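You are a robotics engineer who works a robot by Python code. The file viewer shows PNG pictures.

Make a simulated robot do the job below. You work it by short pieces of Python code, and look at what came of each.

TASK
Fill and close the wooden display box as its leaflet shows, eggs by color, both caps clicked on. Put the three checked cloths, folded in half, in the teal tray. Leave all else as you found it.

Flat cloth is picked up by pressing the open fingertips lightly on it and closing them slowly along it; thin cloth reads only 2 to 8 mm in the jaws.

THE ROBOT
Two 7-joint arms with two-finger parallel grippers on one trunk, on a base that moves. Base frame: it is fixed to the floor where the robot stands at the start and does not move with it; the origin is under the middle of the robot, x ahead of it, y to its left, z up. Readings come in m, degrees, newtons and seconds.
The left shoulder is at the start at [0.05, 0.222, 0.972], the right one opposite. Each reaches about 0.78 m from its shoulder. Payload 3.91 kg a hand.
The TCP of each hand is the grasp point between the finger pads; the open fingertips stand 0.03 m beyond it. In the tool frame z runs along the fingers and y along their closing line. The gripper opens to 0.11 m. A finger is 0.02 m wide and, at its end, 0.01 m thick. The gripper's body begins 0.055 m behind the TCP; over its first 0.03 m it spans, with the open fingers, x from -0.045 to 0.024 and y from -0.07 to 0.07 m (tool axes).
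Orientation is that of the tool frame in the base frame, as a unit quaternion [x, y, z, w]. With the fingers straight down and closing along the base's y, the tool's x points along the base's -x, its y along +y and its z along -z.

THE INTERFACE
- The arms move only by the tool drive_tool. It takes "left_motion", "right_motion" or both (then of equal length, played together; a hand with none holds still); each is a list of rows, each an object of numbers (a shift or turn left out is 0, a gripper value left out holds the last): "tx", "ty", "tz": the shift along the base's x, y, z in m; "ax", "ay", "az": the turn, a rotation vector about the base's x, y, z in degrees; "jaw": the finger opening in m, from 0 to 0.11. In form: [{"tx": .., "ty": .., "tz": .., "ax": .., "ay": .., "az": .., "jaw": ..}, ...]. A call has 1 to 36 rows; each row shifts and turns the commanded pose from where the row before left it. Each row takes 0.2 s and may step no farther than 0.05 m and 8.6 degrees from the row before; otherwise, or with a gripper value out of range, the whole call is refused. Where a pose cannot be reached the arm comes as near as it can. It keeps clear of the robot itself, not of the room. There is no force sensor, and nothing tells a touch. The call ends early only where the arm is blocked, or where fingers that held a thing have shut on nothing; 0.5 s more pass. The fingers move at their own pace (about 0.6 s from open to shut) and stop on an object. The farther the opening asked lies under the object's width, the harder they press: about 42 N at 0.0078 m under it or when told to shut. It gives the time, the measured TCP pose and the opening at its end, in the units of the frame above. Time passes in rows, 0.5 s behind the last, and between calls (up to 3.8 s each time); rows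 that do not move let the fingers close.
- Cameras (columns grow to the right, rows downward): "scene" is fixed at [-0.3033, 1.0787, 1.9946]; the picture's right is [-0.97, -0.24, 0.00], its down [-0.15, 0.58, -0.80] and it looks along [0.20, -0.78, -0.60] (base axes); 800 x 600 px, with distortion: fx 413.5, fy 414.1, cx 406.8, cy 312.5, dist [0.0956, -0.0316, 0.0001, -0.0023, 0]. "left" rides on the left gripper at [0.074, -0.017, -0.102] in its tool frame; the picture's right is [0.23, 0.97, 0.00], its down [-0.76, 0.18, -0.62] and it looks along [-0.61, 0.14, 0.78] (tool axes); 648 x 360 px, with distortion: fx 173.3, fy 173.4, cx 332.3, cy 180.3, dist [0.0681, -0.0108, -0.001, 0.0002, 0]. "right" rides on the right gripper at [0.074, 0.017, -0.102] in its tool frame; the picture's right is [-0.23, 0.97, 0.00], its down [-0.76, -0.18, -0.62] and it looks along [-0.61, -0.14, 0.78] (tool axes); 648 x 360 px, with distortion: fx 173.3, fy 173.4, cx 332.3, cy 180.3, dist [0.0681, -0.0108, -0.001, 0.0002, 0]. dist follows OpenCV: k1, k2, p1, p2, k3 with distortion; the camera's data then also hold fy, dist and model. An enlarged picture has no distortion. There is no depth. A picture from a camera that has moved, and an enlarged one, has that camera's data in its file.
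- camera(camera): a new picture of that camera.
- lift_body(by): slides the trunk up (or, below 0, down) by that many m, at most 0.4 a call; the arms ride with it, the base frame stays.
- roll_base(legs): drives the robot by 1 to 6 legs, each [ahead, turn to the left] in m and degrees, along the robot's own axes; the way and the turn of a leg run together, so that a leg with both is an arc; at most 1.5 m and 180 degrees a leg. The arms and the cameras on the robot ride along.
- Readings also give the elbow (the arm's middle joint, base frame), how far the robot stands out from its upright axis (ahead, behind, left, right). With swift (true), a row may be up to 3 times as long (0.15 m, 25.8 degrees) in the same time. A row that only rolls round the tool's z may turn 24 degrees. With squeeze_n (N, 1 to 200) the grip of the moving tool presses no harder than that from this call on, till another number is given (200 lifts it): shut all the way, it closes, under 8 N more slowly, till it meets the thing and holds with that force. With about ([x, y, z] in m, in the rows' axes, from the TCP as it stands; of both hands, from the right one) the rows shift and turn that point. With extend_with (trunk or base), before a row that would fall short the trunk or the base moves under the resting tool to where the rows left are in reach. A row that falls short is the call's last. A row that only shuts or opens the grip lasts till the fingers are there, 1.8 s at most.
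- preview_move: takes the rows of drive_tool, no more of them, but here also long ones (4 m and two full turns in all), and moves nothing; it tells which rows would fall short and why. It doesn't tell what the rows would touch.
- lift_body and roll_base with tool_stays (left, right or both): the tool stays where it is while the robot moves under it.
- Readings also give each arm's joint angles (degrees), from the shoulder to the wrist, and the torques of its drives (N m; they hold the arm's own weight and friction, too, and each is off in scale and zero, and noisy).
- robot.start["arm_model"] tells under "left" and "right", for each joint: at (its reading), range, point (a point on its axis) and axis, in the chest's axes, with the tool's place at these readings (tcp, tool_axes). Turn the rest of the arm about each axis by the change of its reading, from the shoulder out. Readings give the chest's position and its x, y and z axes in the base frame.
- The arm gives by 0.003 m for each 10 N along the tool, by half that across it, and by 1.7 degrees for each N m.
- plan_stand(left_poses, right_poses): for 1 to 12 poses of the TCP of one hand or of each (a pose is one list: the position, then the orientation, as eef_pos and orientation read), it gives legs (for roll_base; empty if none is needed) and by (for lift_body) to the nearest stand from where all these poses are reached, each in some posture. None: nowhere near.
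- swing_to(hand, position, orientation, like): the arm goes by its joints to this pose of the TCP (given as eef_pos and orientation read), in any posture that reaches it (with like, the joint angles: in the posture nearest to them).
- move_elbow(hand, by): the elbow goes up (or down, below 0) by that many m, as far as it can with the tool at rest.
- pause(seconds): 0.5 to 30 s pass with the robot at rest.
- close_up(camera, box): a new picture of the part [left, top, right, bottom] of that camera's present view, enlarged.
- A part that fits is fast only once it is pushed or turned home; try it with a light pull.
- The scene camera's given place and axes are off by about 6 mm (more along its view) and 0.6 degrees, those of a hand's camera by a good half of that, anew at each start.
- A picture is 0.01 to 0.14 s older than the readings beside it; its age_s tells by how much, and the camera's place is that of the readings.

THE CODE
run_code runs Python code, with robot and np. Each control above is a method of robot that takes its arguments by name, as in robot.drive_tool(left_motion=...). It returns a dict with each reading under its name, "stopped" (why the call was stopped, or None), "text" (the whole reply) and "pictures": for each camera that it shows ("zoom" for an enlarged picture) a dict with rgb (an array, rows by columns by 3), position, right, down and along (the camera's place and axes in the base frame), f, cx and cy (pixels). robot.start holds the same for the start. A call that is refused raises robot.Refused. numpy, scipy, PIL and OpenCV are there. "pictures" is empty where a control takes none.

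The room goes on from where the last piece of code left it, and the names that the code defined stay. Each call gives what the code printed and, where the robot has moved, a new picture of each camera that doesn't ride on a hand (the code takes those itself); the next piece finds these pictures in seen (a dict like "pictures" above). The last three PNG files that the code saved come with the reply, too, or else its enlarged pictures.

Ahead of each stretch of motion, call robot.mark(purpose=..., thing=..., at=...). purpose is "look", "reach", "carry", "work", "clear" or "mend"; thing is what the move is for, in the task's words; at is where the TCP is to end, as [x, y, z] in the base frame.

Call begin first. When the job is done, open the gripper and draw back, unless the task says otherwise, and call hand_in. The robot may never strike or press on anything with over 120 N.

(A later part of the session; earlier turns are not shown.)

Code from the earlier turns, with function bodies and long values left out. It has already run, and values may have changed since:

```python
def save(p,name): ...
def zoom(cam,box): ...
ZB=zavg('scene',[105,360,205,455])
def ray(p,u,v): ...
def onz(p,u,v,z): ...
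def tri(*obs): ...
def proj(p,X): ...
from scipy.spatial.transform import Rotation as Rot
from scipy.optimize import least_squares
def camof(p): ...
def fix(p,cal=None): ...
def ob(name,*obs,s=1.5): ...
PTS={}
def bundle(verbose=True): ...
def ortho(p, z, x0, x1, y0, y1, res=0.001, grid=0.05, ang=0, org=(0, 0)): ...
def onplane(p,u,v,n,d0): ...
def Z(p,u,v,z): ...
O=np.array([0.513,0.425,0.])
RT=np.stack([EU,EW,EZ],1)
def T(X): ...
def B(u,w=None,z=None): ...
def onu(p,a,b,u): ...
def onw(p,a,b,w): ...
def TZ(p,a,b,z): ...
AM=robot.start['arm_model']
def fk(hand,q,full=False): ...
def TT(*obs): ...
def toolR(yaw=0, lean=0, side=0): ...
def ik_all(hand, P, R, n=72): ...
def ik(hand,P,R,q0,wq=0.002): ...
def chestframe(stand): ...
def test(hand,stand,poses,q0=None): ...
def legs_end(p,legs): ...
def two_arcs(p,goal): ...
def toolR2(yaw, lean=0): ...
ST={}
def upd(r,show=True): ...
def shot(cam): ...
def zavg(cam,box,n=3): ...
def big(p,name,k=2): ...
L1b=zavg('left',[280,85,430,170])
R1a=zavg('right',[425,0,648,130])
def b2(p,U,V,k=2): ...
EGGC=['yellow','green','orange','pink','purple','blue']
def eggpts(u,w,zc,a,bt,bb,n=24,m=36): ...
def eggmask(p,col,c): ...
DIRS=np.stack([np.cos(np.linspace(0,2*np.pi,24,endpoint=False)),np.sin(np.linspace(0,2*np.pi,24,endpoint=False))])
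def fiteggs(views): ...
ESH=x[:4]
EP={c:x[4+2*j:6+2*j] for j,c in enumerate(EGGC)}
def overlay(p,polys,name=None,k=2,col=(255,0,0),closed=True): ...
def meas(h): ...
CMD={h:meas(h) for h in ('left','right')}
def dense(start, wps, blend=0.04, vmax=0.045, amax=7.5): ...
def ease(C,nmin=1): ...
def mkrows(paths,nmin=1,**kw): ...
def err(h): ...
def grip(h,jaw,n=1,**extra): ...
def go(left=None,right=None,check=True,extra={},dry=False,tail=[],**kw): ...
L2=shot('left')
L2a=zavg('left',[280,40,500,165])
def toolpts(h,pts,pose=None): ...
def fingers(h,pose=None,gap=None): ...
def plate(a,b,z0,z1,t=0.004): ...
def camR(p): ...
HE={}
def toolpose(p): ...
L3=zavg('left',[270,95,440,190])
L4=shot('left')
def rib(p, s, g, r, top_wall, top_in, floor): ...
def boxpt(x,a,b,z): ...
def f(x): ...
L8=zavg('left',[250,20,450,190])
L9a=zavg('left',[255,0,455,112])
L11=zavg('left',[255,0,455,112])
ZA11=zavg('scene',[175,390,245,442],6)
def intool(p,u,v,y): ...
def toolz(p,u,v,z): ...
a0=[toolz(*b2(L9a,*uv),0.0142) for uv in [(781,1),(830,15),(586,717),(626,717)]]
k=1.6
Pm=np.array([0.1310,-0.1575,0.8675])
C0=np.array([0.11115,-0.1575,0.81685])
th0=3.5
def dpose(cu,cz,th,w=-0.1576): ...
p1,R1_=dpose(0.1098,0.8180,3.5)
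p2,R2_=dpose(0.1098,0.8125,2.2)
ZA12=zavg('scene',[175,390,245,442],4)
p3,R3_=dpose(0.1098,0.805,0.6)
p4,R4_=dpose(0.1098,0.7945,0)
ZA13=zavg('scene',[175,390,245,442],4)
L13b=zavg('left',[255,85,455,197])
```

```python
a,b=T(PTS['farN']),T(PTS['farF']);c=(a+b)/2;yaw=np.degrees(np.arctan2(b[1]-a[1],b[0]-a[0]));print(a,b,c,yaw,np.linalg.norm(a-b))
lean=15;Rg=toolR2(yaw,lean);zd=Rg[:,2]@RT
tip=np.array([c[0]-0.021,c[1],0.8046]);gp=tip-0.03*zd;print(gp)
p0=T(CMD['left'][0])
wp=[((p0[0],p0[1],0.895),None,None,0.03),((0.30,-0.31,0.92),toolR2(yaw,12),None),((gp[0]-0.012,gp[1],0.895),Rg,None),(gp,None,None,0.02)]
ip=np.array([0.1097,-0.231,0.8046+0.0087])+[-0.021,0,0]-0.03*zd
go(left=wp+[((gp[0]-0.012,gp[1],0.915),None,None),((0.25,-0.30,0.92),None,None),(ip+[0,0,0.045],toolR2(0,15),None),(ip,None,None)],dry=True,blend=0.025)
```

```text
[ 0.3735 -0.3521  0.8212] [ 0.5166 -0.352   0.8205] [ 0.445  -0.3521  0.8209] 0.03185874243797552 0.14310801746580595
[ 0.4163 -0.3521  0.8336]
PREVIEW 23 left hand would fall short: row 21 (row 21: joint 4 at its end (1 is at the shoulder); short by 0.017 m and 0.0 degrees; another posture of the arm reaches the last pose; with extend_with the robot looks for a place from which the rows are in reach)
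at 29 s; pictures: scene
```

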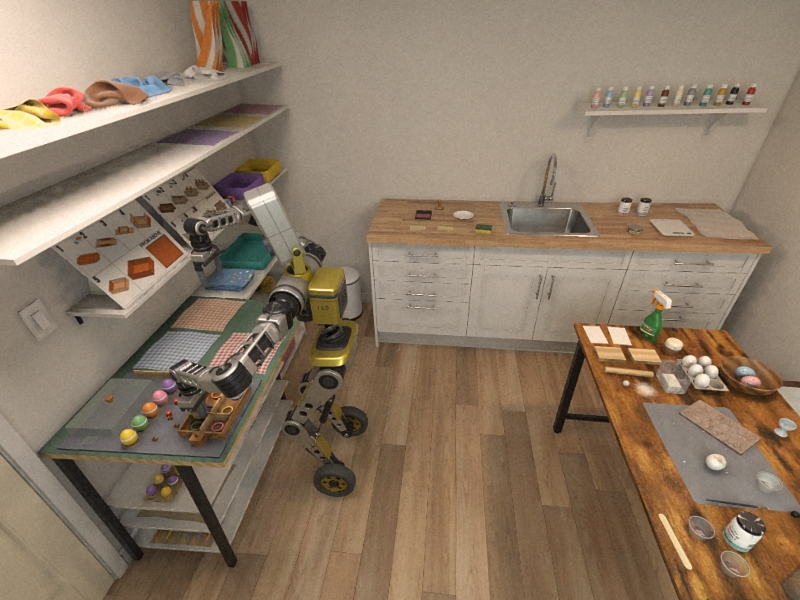

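```python
for j in (2,10,20,30,40,130,135,140,144):
    q=np.array(AM['left']['at']);q[3]=j;pts=fk('left',q,True)[2];print(j,round(np.linalg.norm(pts[5]-pts[1]),4))
def shoulder(h):
    C=np.array(ST['chest position']);A=np.array(ST['chest axes']);return T(C+np.array(AM[h]['point'][1])@A)
S=shoulder('left');print(S)
def wd(p,R,dz=0,h='left'): return round(float(np.linalg.norm(np.array(p)-0.19*(R[:,2]@RT)-shoulder(h)-[0,0,dz])),3)
for dz in (0,0.04,0.06,0.08,0.1):
    print(dz,'div',wd(gp,Rg,dz),wd(ip+[0,0,0.045],Rg,dz),wd(ip,Rg,dz),'eggs',wd((0.334,-0.05,0.84),toolR(90),dz),wd((0.073,-0.268,0.90),toolR(90),dz),wd((0.073,-0.268,0.85),toolR(90),dz),'lid',wd((0.481,-0.18,0.87),toolR2(15,20),dz),wd((0.11,-0.194,0.94),toolR2(15,20),dz))
```

```text
2 0.5862
10 0.5868
20 0.5836
30 0.576
40 0.564
130 0.2839
135 0.2612
140 0.2381
144 0.2192
[-0.1301 -0.3357  1.1395]
0 div 0.512 0.205 0.224 eggs 0.556 0.22 0.236 lid 0.573 0.218
0.04 div 0.523 0.221 0.247 eggs 0.565 0.232 0.256 lid 0.581 0.225
0.06 div 0.53 0.232 0.259 eggs 0.571 0.24 0.267 lid 0.585 0.231
0.08 div 0.537 0.243 0.273 eggs 0.577 0.25 0.279 lid 0.591 0.239
0.1 div 0.545 0.256 0.288 eggs 0.584 0.261 0.293 lid 0.597 0.248
at 29 s; pictures: none, as the robot has not moved
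```

```python
robot.mark(purpose='clear',thing='first cross divider',at=list(CMD['left'][0]+[0,0,0.06]))
r=grip('left',0.018)
r=upd(robot.lift_body(by=0.06))
for h in CMD: CMD[h]=meas(h)
robot.mark(purpose='reach',thing='second cross divider',at=list(B(gp)))
r=go(left=[((0.30,-0.31,0.915),toolR2(yaw,13),None),((gp[0]-0.02,gp[1],0.885),Rg,None),((gp[0]-0.009,gp[1],0.868),None,None,0.02)],blend=0.04)
L14=shot('left');big(L14,'a.png')
L14a=zavg('left',[270,100,420,190]);df=plate(a,b,0.785,a[2]);_=overlay(L14a,fingers('left')+df,'b.png')
ZG=zavg('scene',[80,270,220,400]);save(ZG,'c.png')
```

```text
left gap 0.0181 T [ 0.1325 -0.1574  0.8432] err [-0.5  0.2 -0.4] [ 0.2  -0.08 -0.08] None
stopped: None
left T [ 0.1328 -0.1572  0.9035] gap 0.0181 q [  93.   88. -114.  117.  -99.   73. -150.] elbow [-0.1  -0.04  1.19]
right T [ 0.2255 -0.587   1.2132] gap 0.1099 q [ 122.   18.  -92.   88.  -60.   98. -108.] elbow [ 0.12 -0.85  1.35]
chest [-0.1775 -0.5582  1.1996] xyh [0.4242, -0.1547, 9.6]
left 10 rows; T [ 0.4069 -0.3527  0.8685] err [-0.4 -0.6  0.5] [0.05 0.12 0.1 ] gap 0.0181 q [  81.   29. -106.   66. -100.   57. -137.] tq [13.89, -0.19, 5.17, -0.6, -0.33, -0.21, 0.05]
at 34 s; pictures: scene, a.png, b.png, c.png
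```

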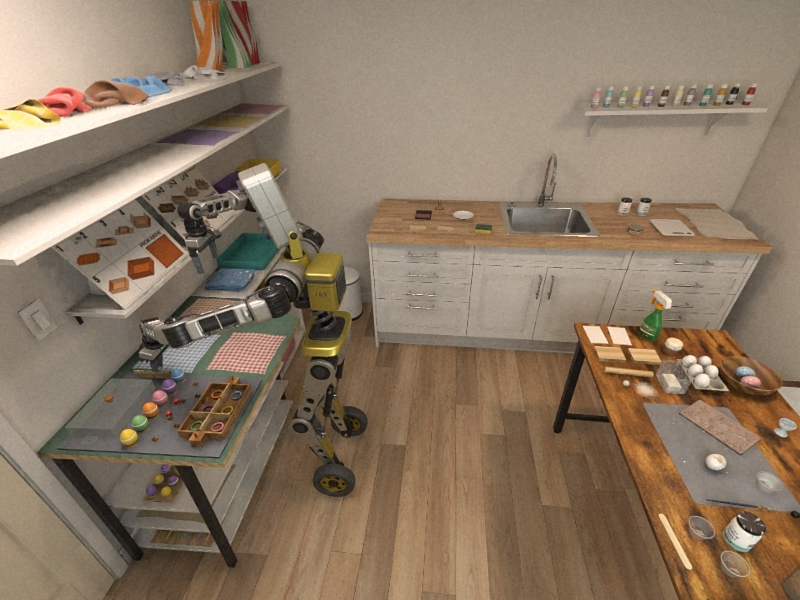

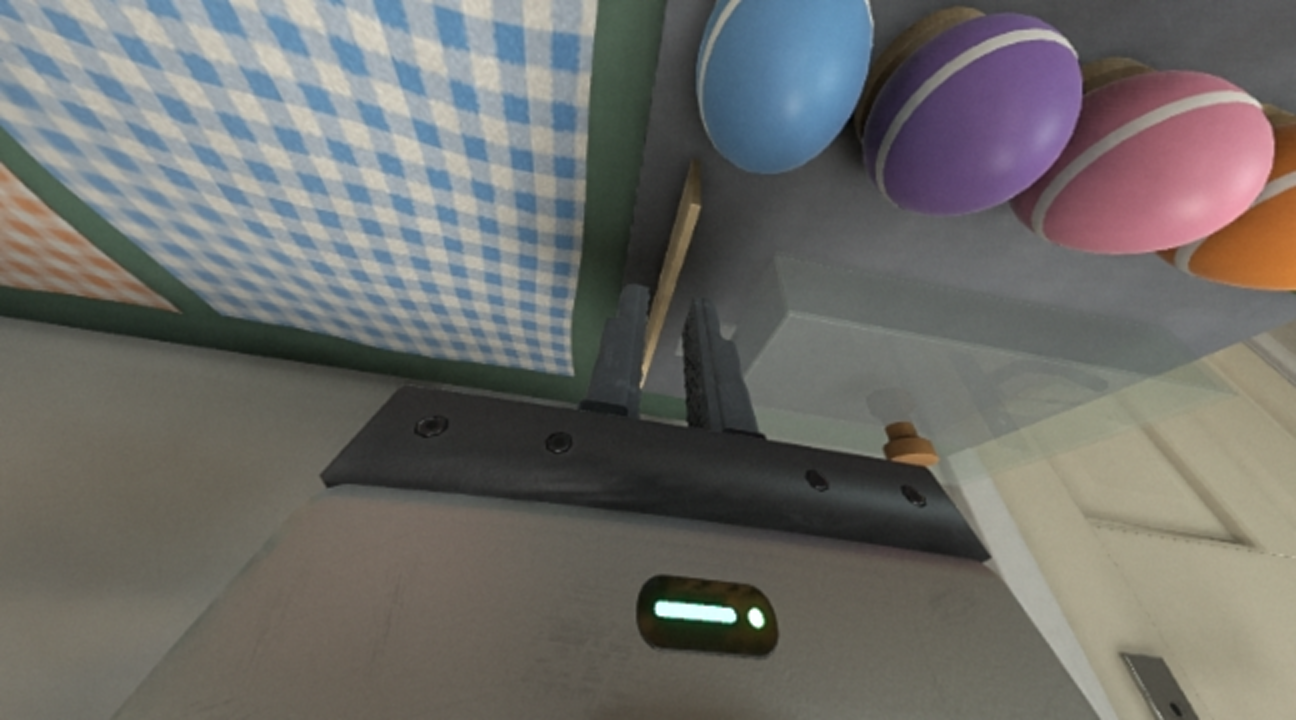

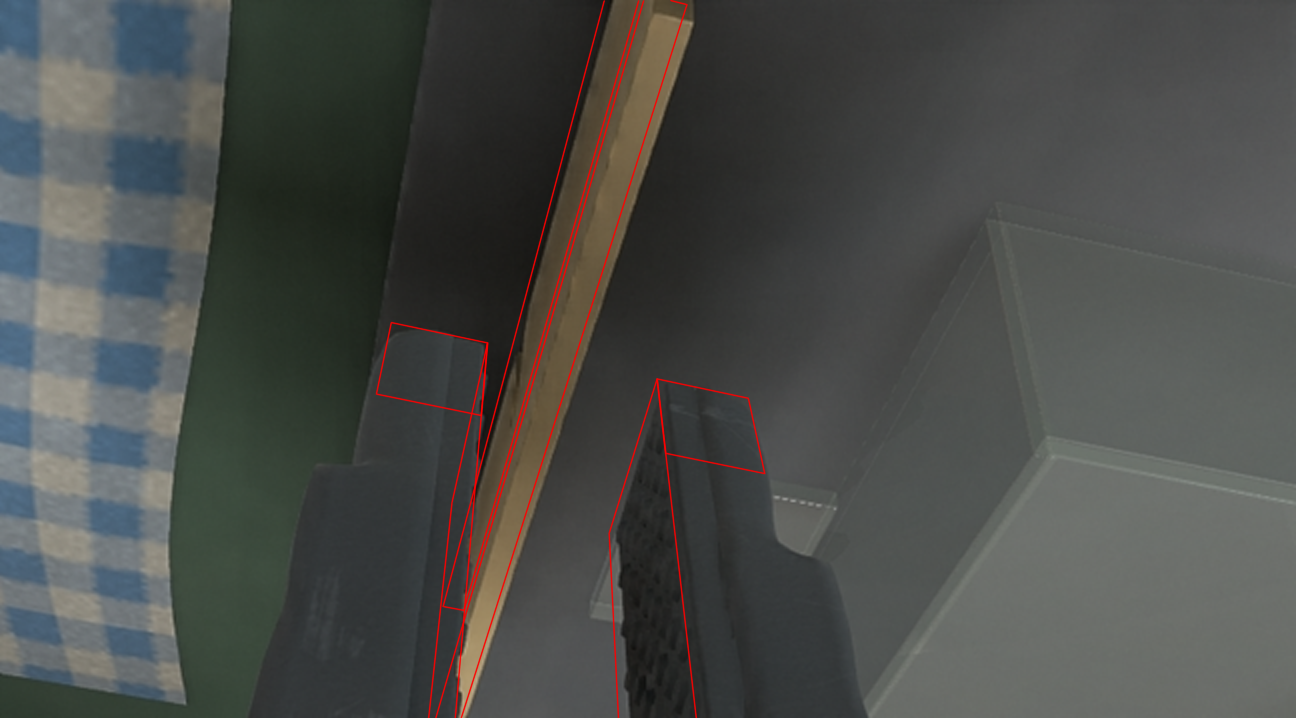

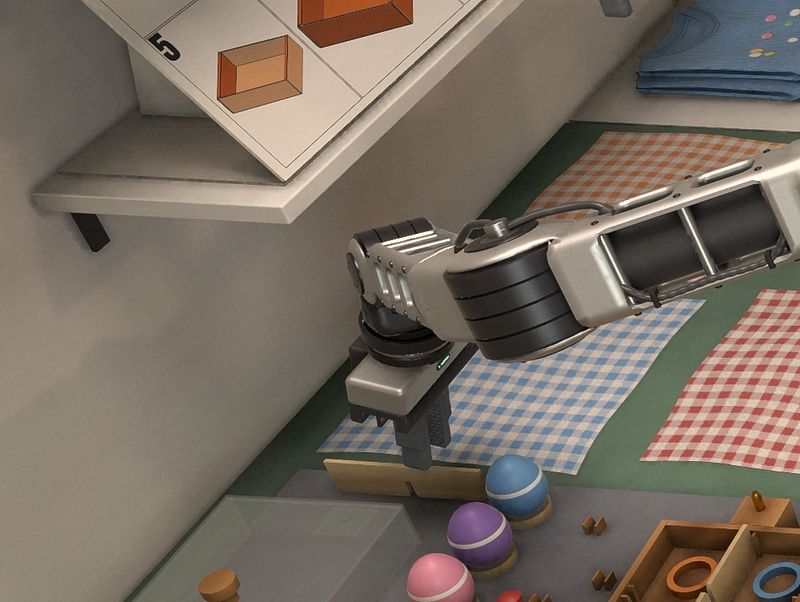

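```python
e1,e2=TZ(*b2(L14a,653,12),0.8216),TZ(*b2(L14a,693,23),0.8216);print(e1,e2,TZ(*b2(L14a,466,717),0.8216),TZ(*b2(L14a,540,490),0.8216))
L14b=zavg('left',[370,120,520,245]);L14c=zavg('left',[335,0,648,176])
wc=(e1[1]+e2[1])/2;un=(e1[0]+e2[0])/2
tip=np.array([un+0.071-0.021,wc+0.0004,0.8046]);gp=tip-0.03*zd;print(gp)
r=go(left=[(gp,None,None,0.015)])
L15=zavg('left',[290,60,440,190]);big(L15,'a.png');big(L14b,'b.png')
```

```text
[ 0.3748 -0.3529  0.8216] [ 0.3749 -0.349   0.8216] [ 0.4973 -0.3493  0.8216] [ 0.4413 -0.3492  0.8216]
[ 0.4171 -0.3506  0.8336]
left 4 rows; T [ 0.4173 -0.3505  0.8337] err [0.2 0.1 0.1] [-0.08  0.13  0.2 ] gap 0.0181 q [  77.   25. -105.   58.  -99.   54. -141.] tq [14.18, -0.2, 5.04, -0.56, -0.3, -0.17, 0.11]
at 35 s; pictures: scene, a.png, b.png
```

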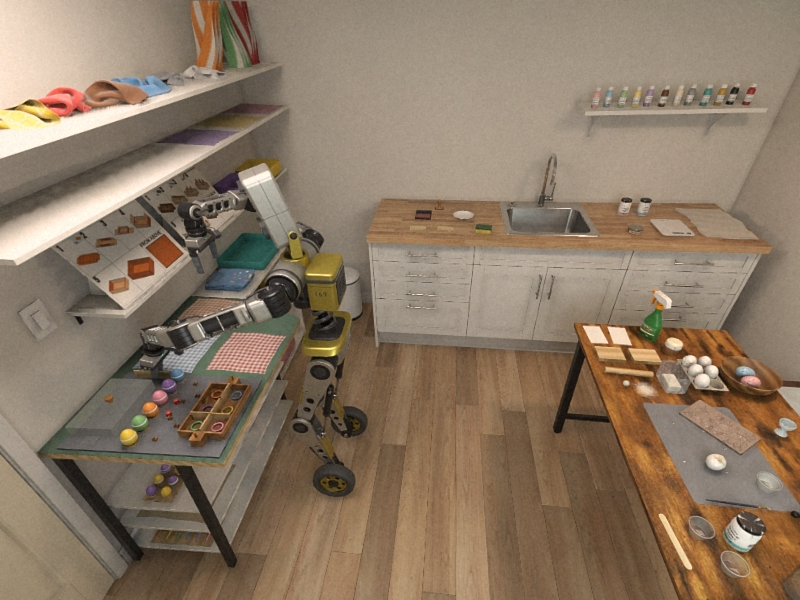

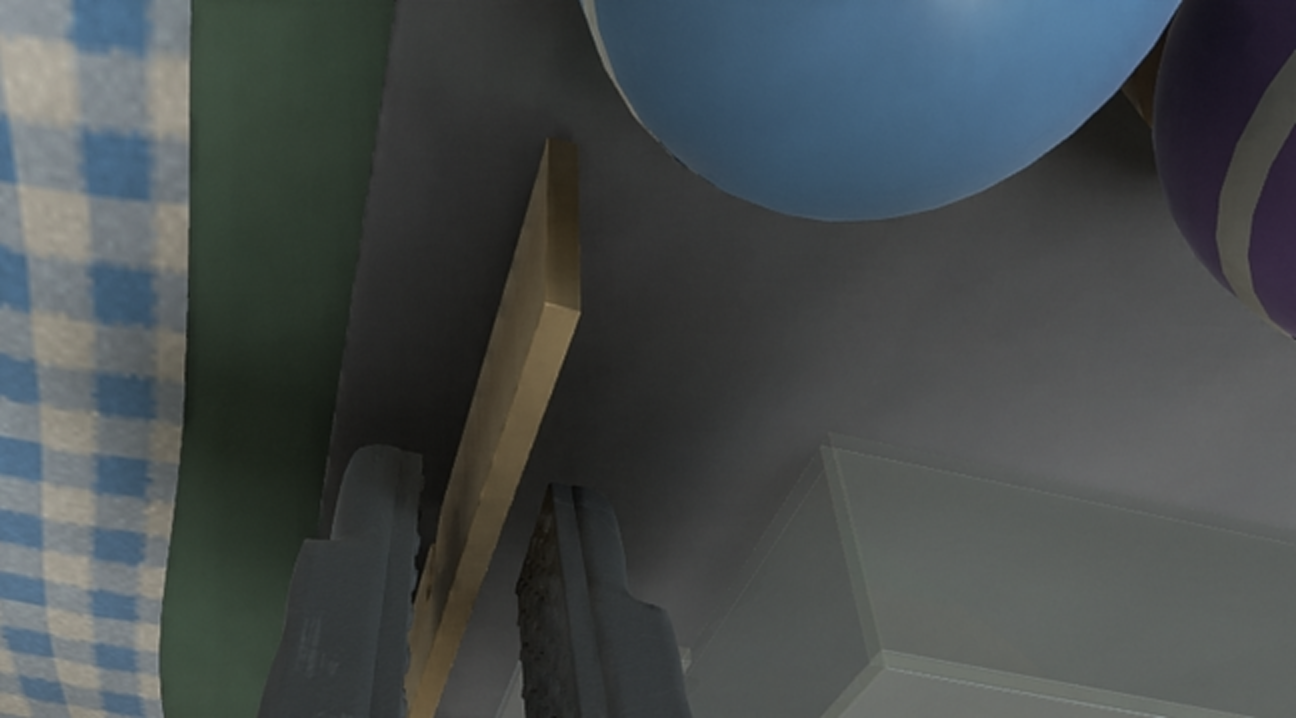

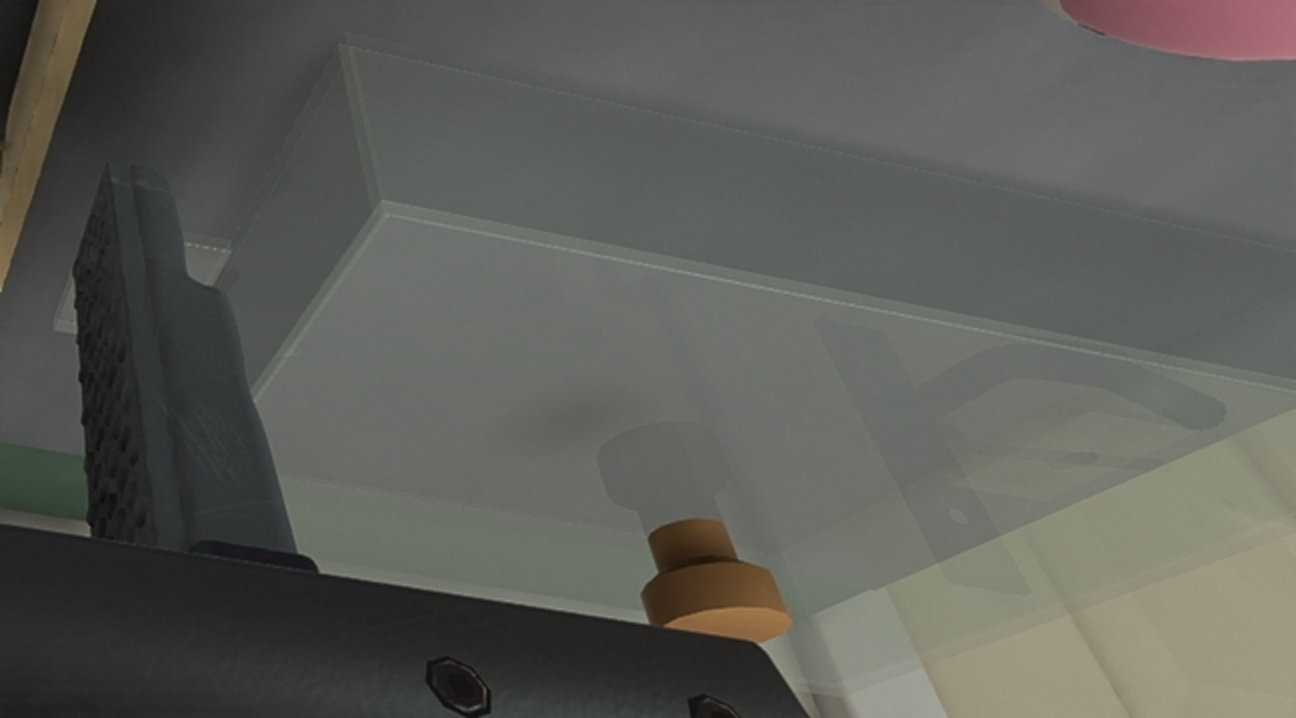

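```python
print(TT(b2(L14a,653,12),b2(L15,546,302)),TT(b2(L14a,693,23),b2(L15,580,313)),TZ(*b2(L15,546,302),0.8216),TZ(*b2(L15,580,313),0.8216),TZ(*b2(L15,548,139),0.7856),TZ(*b2(L15,577,143),0.7856))
r=grip('left',0.0);GP=meas('left')
off=T(GP[0])[0]-un
ip=np.array([0.0386+off+0.0002,-0.2313,0.8337+0.0085]);print(ip)
robot.mark(purpose='carry',thing='second cross divider into the display box',at=list(B(ip)))
r=go(left=[((gp[0]-0.016,gp[1],0.925),None,None,0.03),((0.20,-0.27,0.925),None,None),(ip+[0,0,0.058],None,None),(ip+[0,0,0.039],None,None,0.015)],blend=0.022)
L16=shot('left');big(L16,'a.png')
L16a=zavg('left',[255,60,455,172]);big(L16a,'b.png')
ZA16=zavg('scene',[185,372,255,424],4);big(ZA16,'c.png',1.6)
```

```text
(array([ 0.3752, -0.3528,  0.8208]), array([0., 0.])) (array([ 0.3746, -0.3492,  0.8222]), array([0.1, 0.1])) [ 0.3747 -0.3529  0.8216] [ 0.375  -0.3491  0.8216] [ 0.3752 -0.3531  0.7856] [ 0.3748 -0.3494  0.7856]
left gap 0.003 T [ 0.4173 -0.3506  0.8339] err [ 0.2 -0.   0.3] [-0.08  0.13  0.2 ] None
[ 0.0812 -0.2313  0.8422]
left 14 rows; T [ 0.0806 -0.2312  0.8815] err [-0.6  0.1  0.3] [-0.08  0.13  0.2 ] gap 0.003 q [  79.   94. -119.  140. -136.   57. -120.] tq [2.37, 0.31, 3.58, 2.13, -0.28, -0.1, 0.11]
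at 38 s; pictures: scene, a.png, b.png, c.png
```

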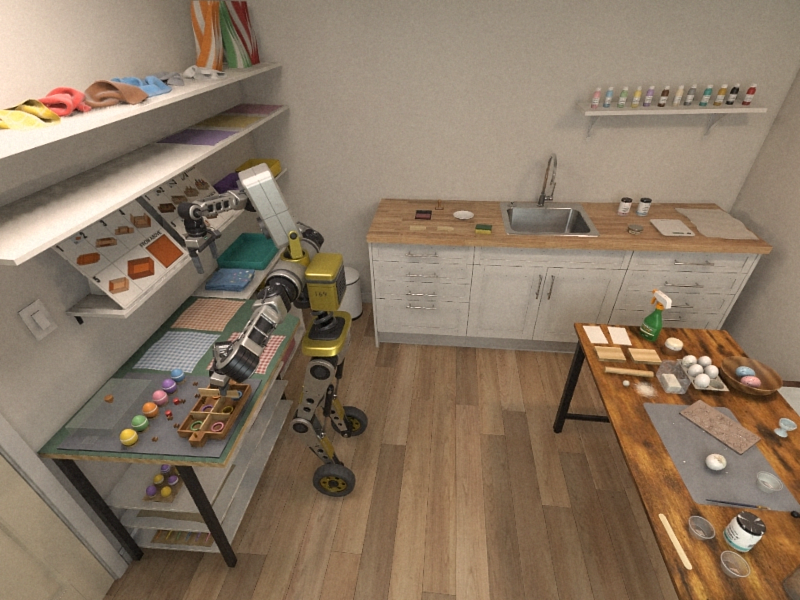

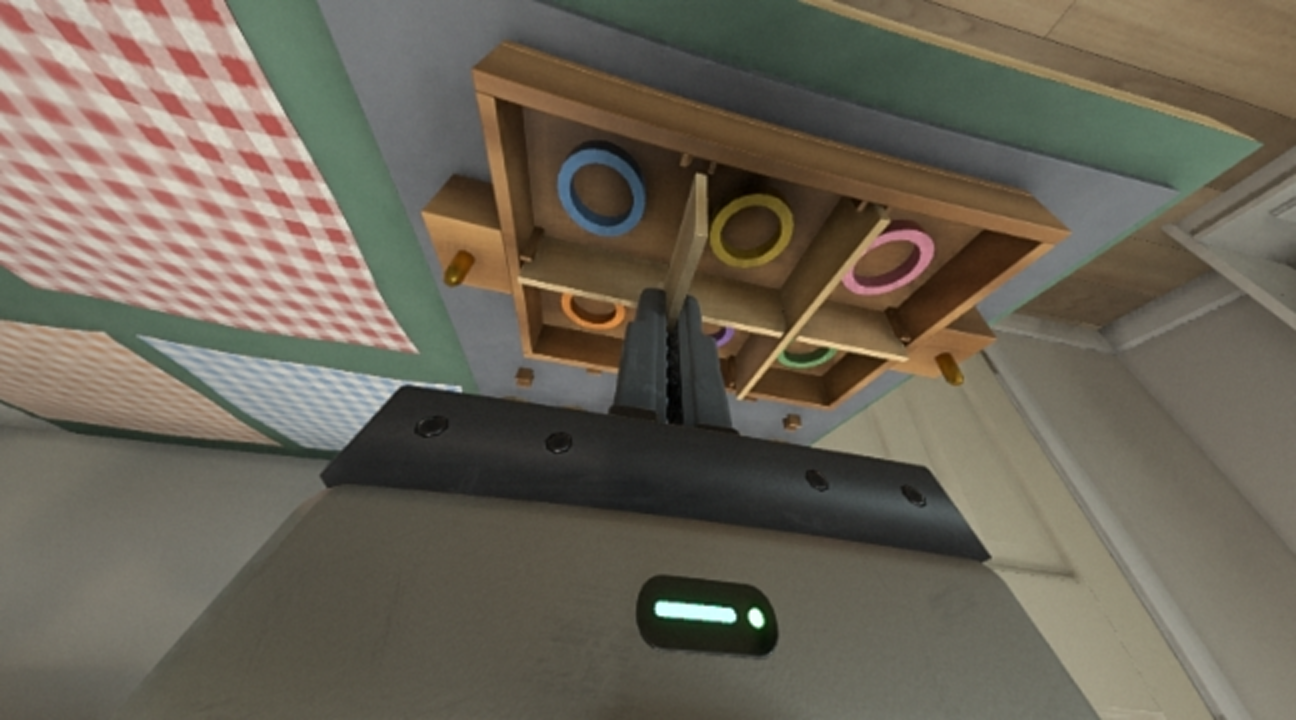

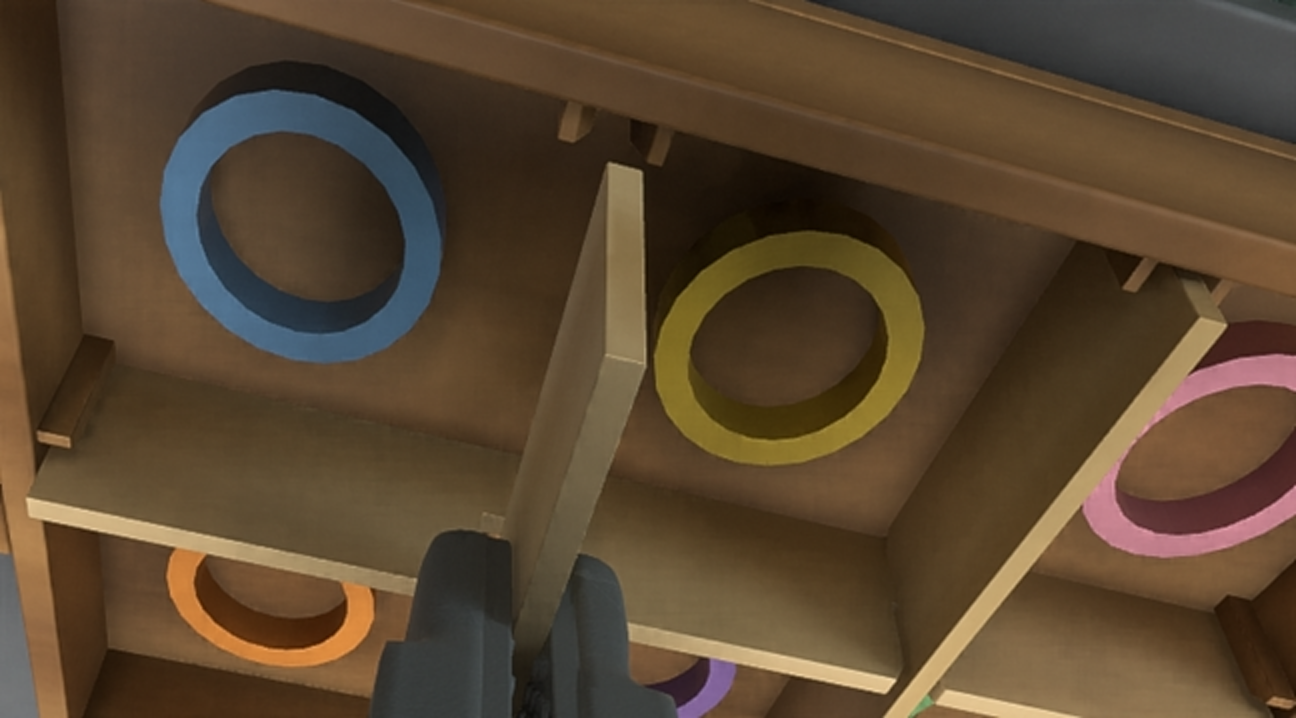

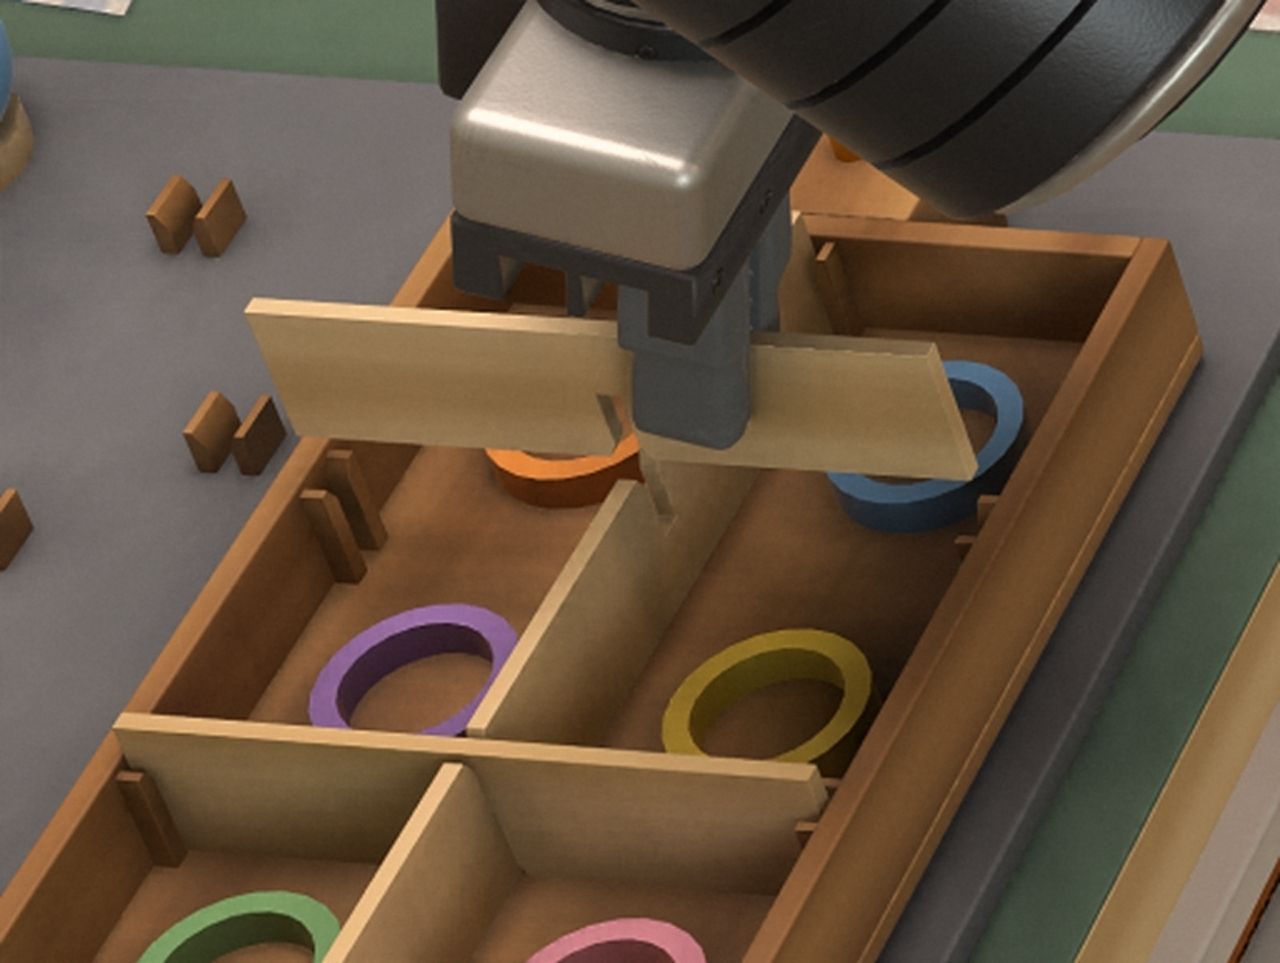

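```python
dz=meas('left')[0][2]-GP[0][2];print(dz)
print('held top',[TZ(*b2(L16a,*uv),0.8216+dz) for uv in [(606,355),(645,364),(545,630),(517,630)]])
print('held bot',[TZ(*b2(L16a,*uv),0.7856+dz) for uv in [(610,163),(642,169)]])
print('seated',[TZ(*b2(L16a,*uv),0.830) for uv in [(1200,316),(1226,323)]])
print('ribs',[TZ(*b2(L16a,*uv),0.8201) for uv in [(559,137),(573,141),(647,161),(661,165)]])
print('wall',[TZ(*b2(L16a,*uv),0.8212) for uv in [(568,99),(674,130),(1160,261)]])
print('long',[TZ(*b2(L16a,*uv),0.830) for uv in [(28,497),(29,517),(416,579),(414,597),(895,677),(888,693)]])
k=1.6
for nm,uv in [('top far',(246,313)),('top near',(927,356)),('bottom far',(299,435)),('bottom near',(969,480)),('notch top',(606,395))]:
    print(nm,onw(*b2(ZA16,*uv,k),-0.229))
print('seated',TZ(*b2(ZA16,114,728,k),0.830),TZ(*b2(ZA16,808,779,k),0.830),'ribs wall side',TZ(*b2(ZA16,303,494,k),0.8201),TZ(*b2(ZA16,328,454,k),0.8201),'inner',TZ(*b2(ZA16,1131,256,k),0.8212),'notch',TZ(*b2(ZA16,627,482,k),0.830))
```

```text
0.047599999999999976
held top [array([ 0.0383, -0.2325,  0.8692]), array([ 0.0382, -0.2289,  0.8692]), array([ 0.0737, -0.2291,  0.8692]), array([ 0.0746, -0.2322,  0.8692])]
held bot [array([ 0.0384, -0.2324,  0.8332]), array([ 0.0382, -0.2288,  0.8332])]
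seated [array([ 0.0395, -0.1588,  0.83  ]), array([ 0.0395, -0.1553,  0.83  ])]
ribs [array([ 0.043 , -0.2373,  0.8201]), array([ 0.043 , -0.2356,  0.8201]), array([ 0.043 , -0.2265,  0.8201]), array([ 0.0431, -0.2248,  0.8201])]
wall [array([ 0.0382, -0.2375,  0.8212]), array([ 0.0385, -0.2248,  0.8212]), array([ 0.0384, -0.1622,  0.8212])]
long [array([ 0.1078, -0.3016,  0.83  ]), array([ 0.1118, -0.3018,  0.83  ]), array([ 0.1081, -0.2429,  0.83  ]), array([ 0.1121, -0.2425,  0.83  ]), array([ 0.1079, -0.1622,  0.83  ]), array([ 0.1119, -0.1614,  0.83  ])]
top far [ 0.1795 -0.229   0.8694]
top near [ 0.0371 -0.229   0.8703]
bottom far [ 0.1792 -0.229   0.8342]
bottom near [ 0.0375 -0.229   0.8346]
notch top [ 0.1089 -0.229   0.8524]
seated [ 0.1809 -0.1556  0.83  ] [ 0.0392 -0.1554  0.83  ] ribs wall side [ 0.1811 -0.2258  0.8201] [ 0.1813 -0.2367  0.8201] inner [ 0.0382 -0.3043  0.8212] notch [ 0.1095 -0.2263  0.83  ]
at 38 s; pictures: none, as the robot has not moved
```

```python
p=T(CMD['left'][0])+[0.0011,-0.0003,0]
r=go(left=[(p+[0,0,-0.008],None,None,0.006),(p+[0,0,-0.0155],None,None,0.003)],blend=0.001)
e=err('left')
ZA17=zavg('scene',[185,372,255,424],4);big(ZA17,'a.png',1.6)
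if abs(e[0][2])<1.0 and abs(e[1][1])<0.35:
    r=go(left=[(p+[0,0,-0.0395],None,None,0.006)])
    ZA17=zavg('scene',[185,372,255,424],4);big(ZA17,'a.png',1.6)
L17a=zavg('left',[255,60,455,172]);big(L17a,'b.png')
```

```text
left 6 rows; T [ 0.0824 -0.231   0.8663] err [0.1 0.6 0.6] [-0.08  0.13  0.2 ] gap 0.003 q [  78.   92. -120.  138. -139.   55. -118.] tq [2.16, 0.72, 3.41, 1.97, -0.3, -0.12, 0.12]
left 6 rows; T [ 0.0825 -0.2315  0.8419] err [0.1 0.1 0.2] [-0.08  0.13  0.2 ] gap 0.003 q [  74.   88. -122.  134. -144.   52. -113.] tq [2.67, 1.04, 3.8, 2.14, -0.17, 0.0, 0.04]
at 41 s; pictures: scene, a.png, b.png
```

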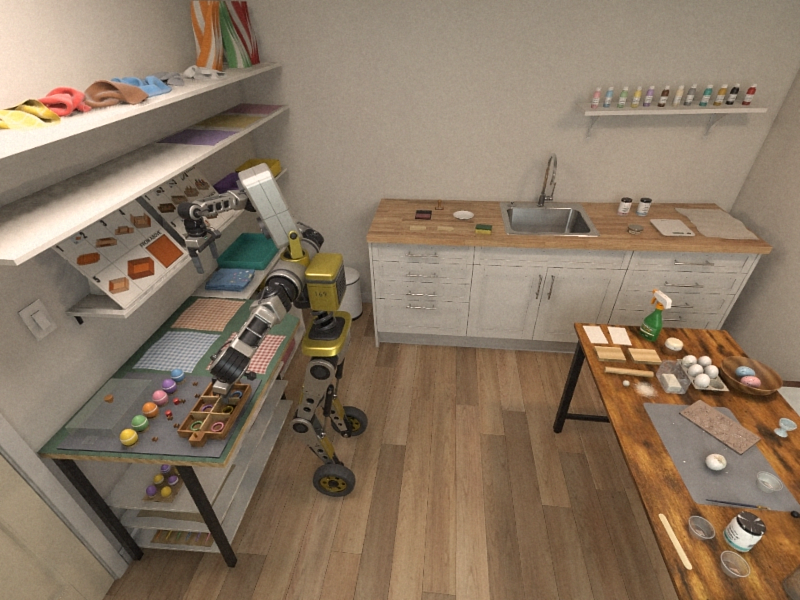

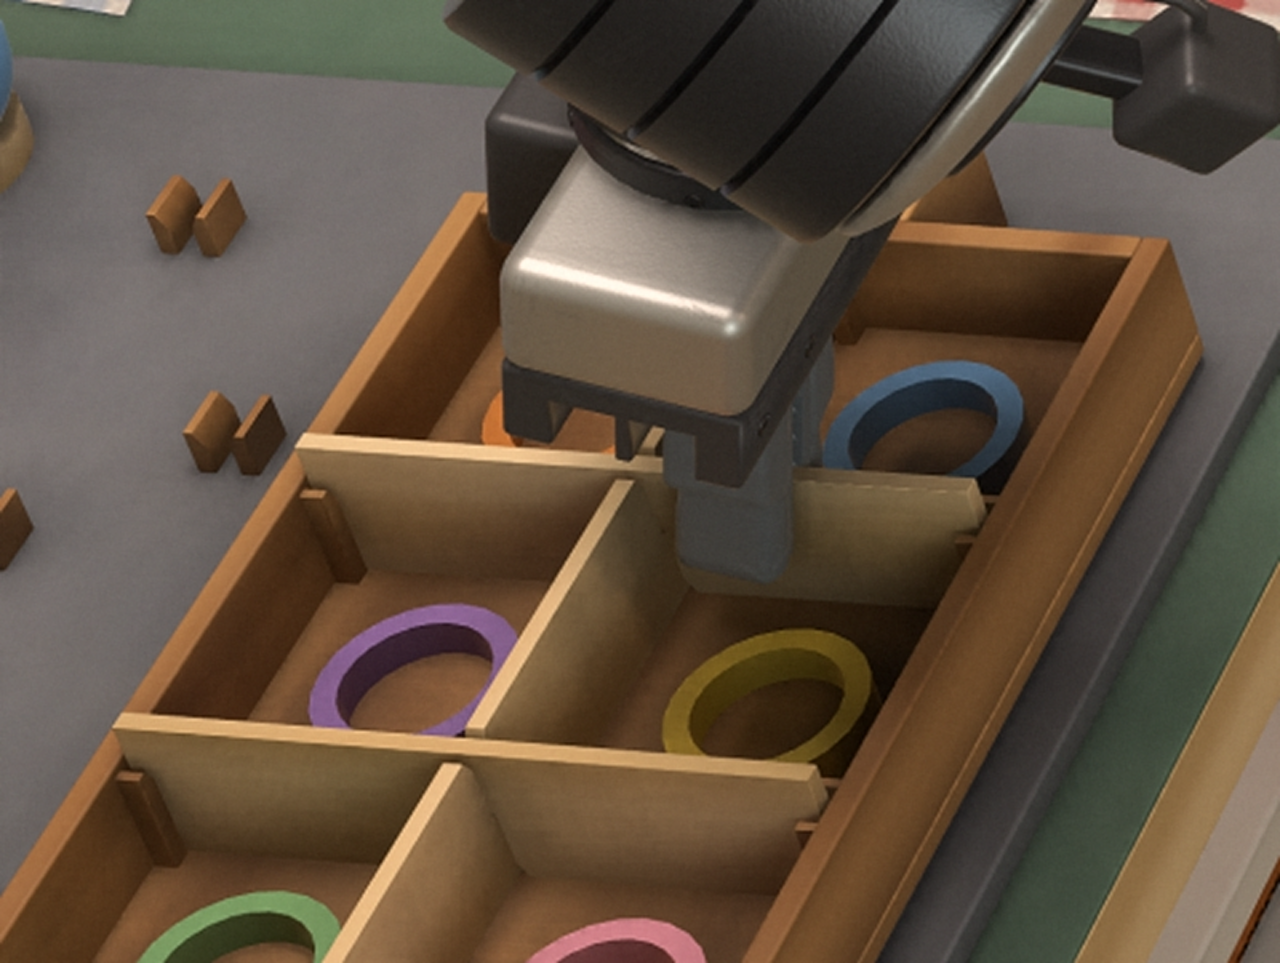

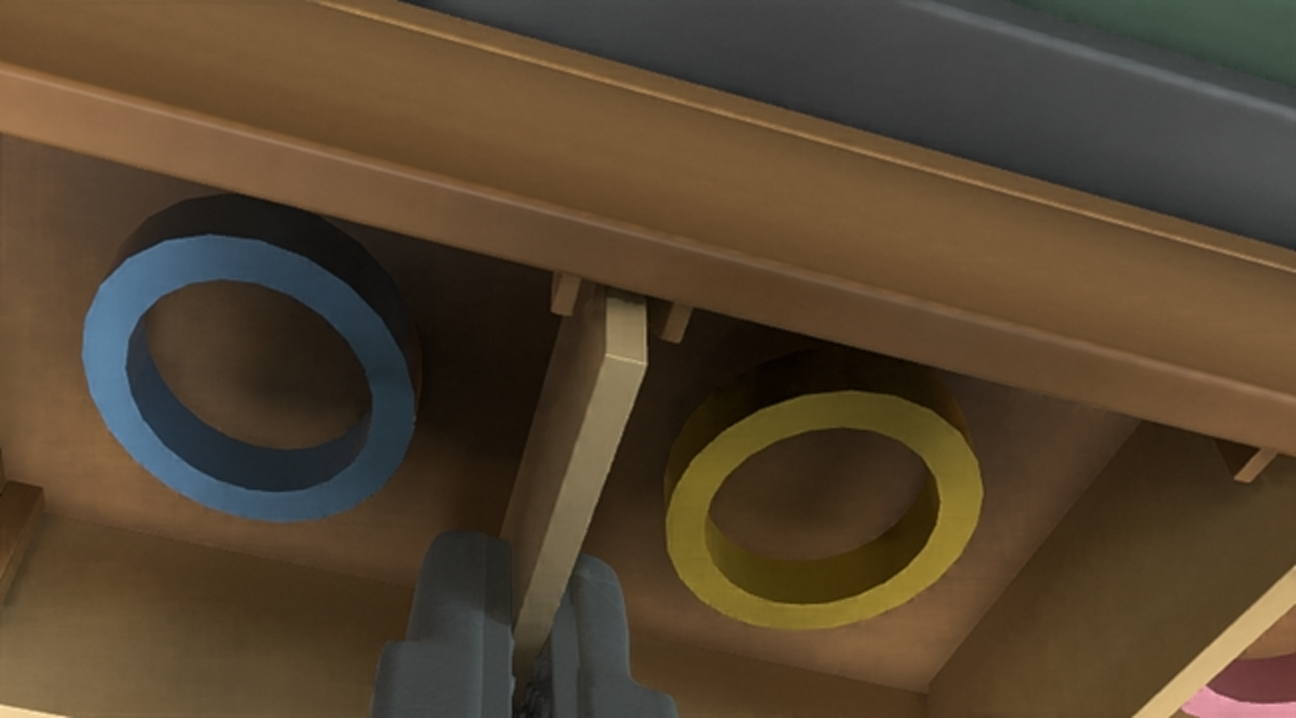

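```python
def circ(u,w,z,r,n=48):
    t=np.linspace(0,2*np.pi,n,endpoint=False);return np.stack([u+r*np.cos(t),w+r*np.sin(t),np.full(n,z)],1)@RT.T+O
# refit with the close views
def fiteggs2(pairs):
    H=[(fix(p),EGGC.index(c),(eggmask(p,c,EP[c])@DIRS).max(0)+0.5) for p,c in pairs]
    def f(x):
        return np.concatenate([(proj(p,eggpts(x[4+2*j],x[5+2*j],*x[:4]))@DIRS).max(0)-h for p,j,h in H])
    s=least_squares(f,np.r_[ESH,np.concatenate([EP[c] for c in EGGC])],loss='cauchy',f_scale=0.7,x_scale=1e-3);return s.x
x=fiteggs2([(p,c) for p in (L1b,R1a,ZB) for c in EGGC]+[(L2a,'orange'),(L3,'orange'),(L14c,'purple'),(L14c,'pink'),(L14c,'blue'),(L8,'green'),(L8,'yellow'),(L4,'green'),(L4,'yellow'),(L2,'pink')])
print(x[:4],x[4:].reshape(-1,2));ESH=x[:4];EP={c:x[4+2*j:6+2*j] for j,c in enumerate(EGGC)}
o=EP['orange'];g=EP['green']
_=overlay(L3,[eggpts(*o,*ESH),circ(*o,0.7935,0.0205),circ(*o,0.7935,0.0155)],'a.png')
_=overlay(L14c,[eggpts(*EP[c],*ESH) for c in ('blue','purple','pink')]+[circ(*EP['purple'],0.7935,0.0205),circ(*EP['purple'],0.7855,0.0205)],'b.png')
_=overlay(L17a,[circ(0.0728,-0.194,0.8027,0.02),circ(0.0728,-0.194,0.8027,0.015),circ(0.0728,-0.194,0.7945,0.015),circ(0.0728,-0.268,0.8027,0.02),circ(0.0728,-0.268,0.8027,0.015)],'c.png')
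```

```text
[0.8156 0.0217 0.0345 0.024 ] [[ 0.3337 -0.0499]
 [ 0.3332 -0.1077]
 [ 0.3342 -0.1658]
 [ 0.3342 -0.224 ]
 [ 0.3342 -0.2815]
 [ 0.3341 -0.3395]]
at 41 s; pictures: a.png, b.png, c.png
```

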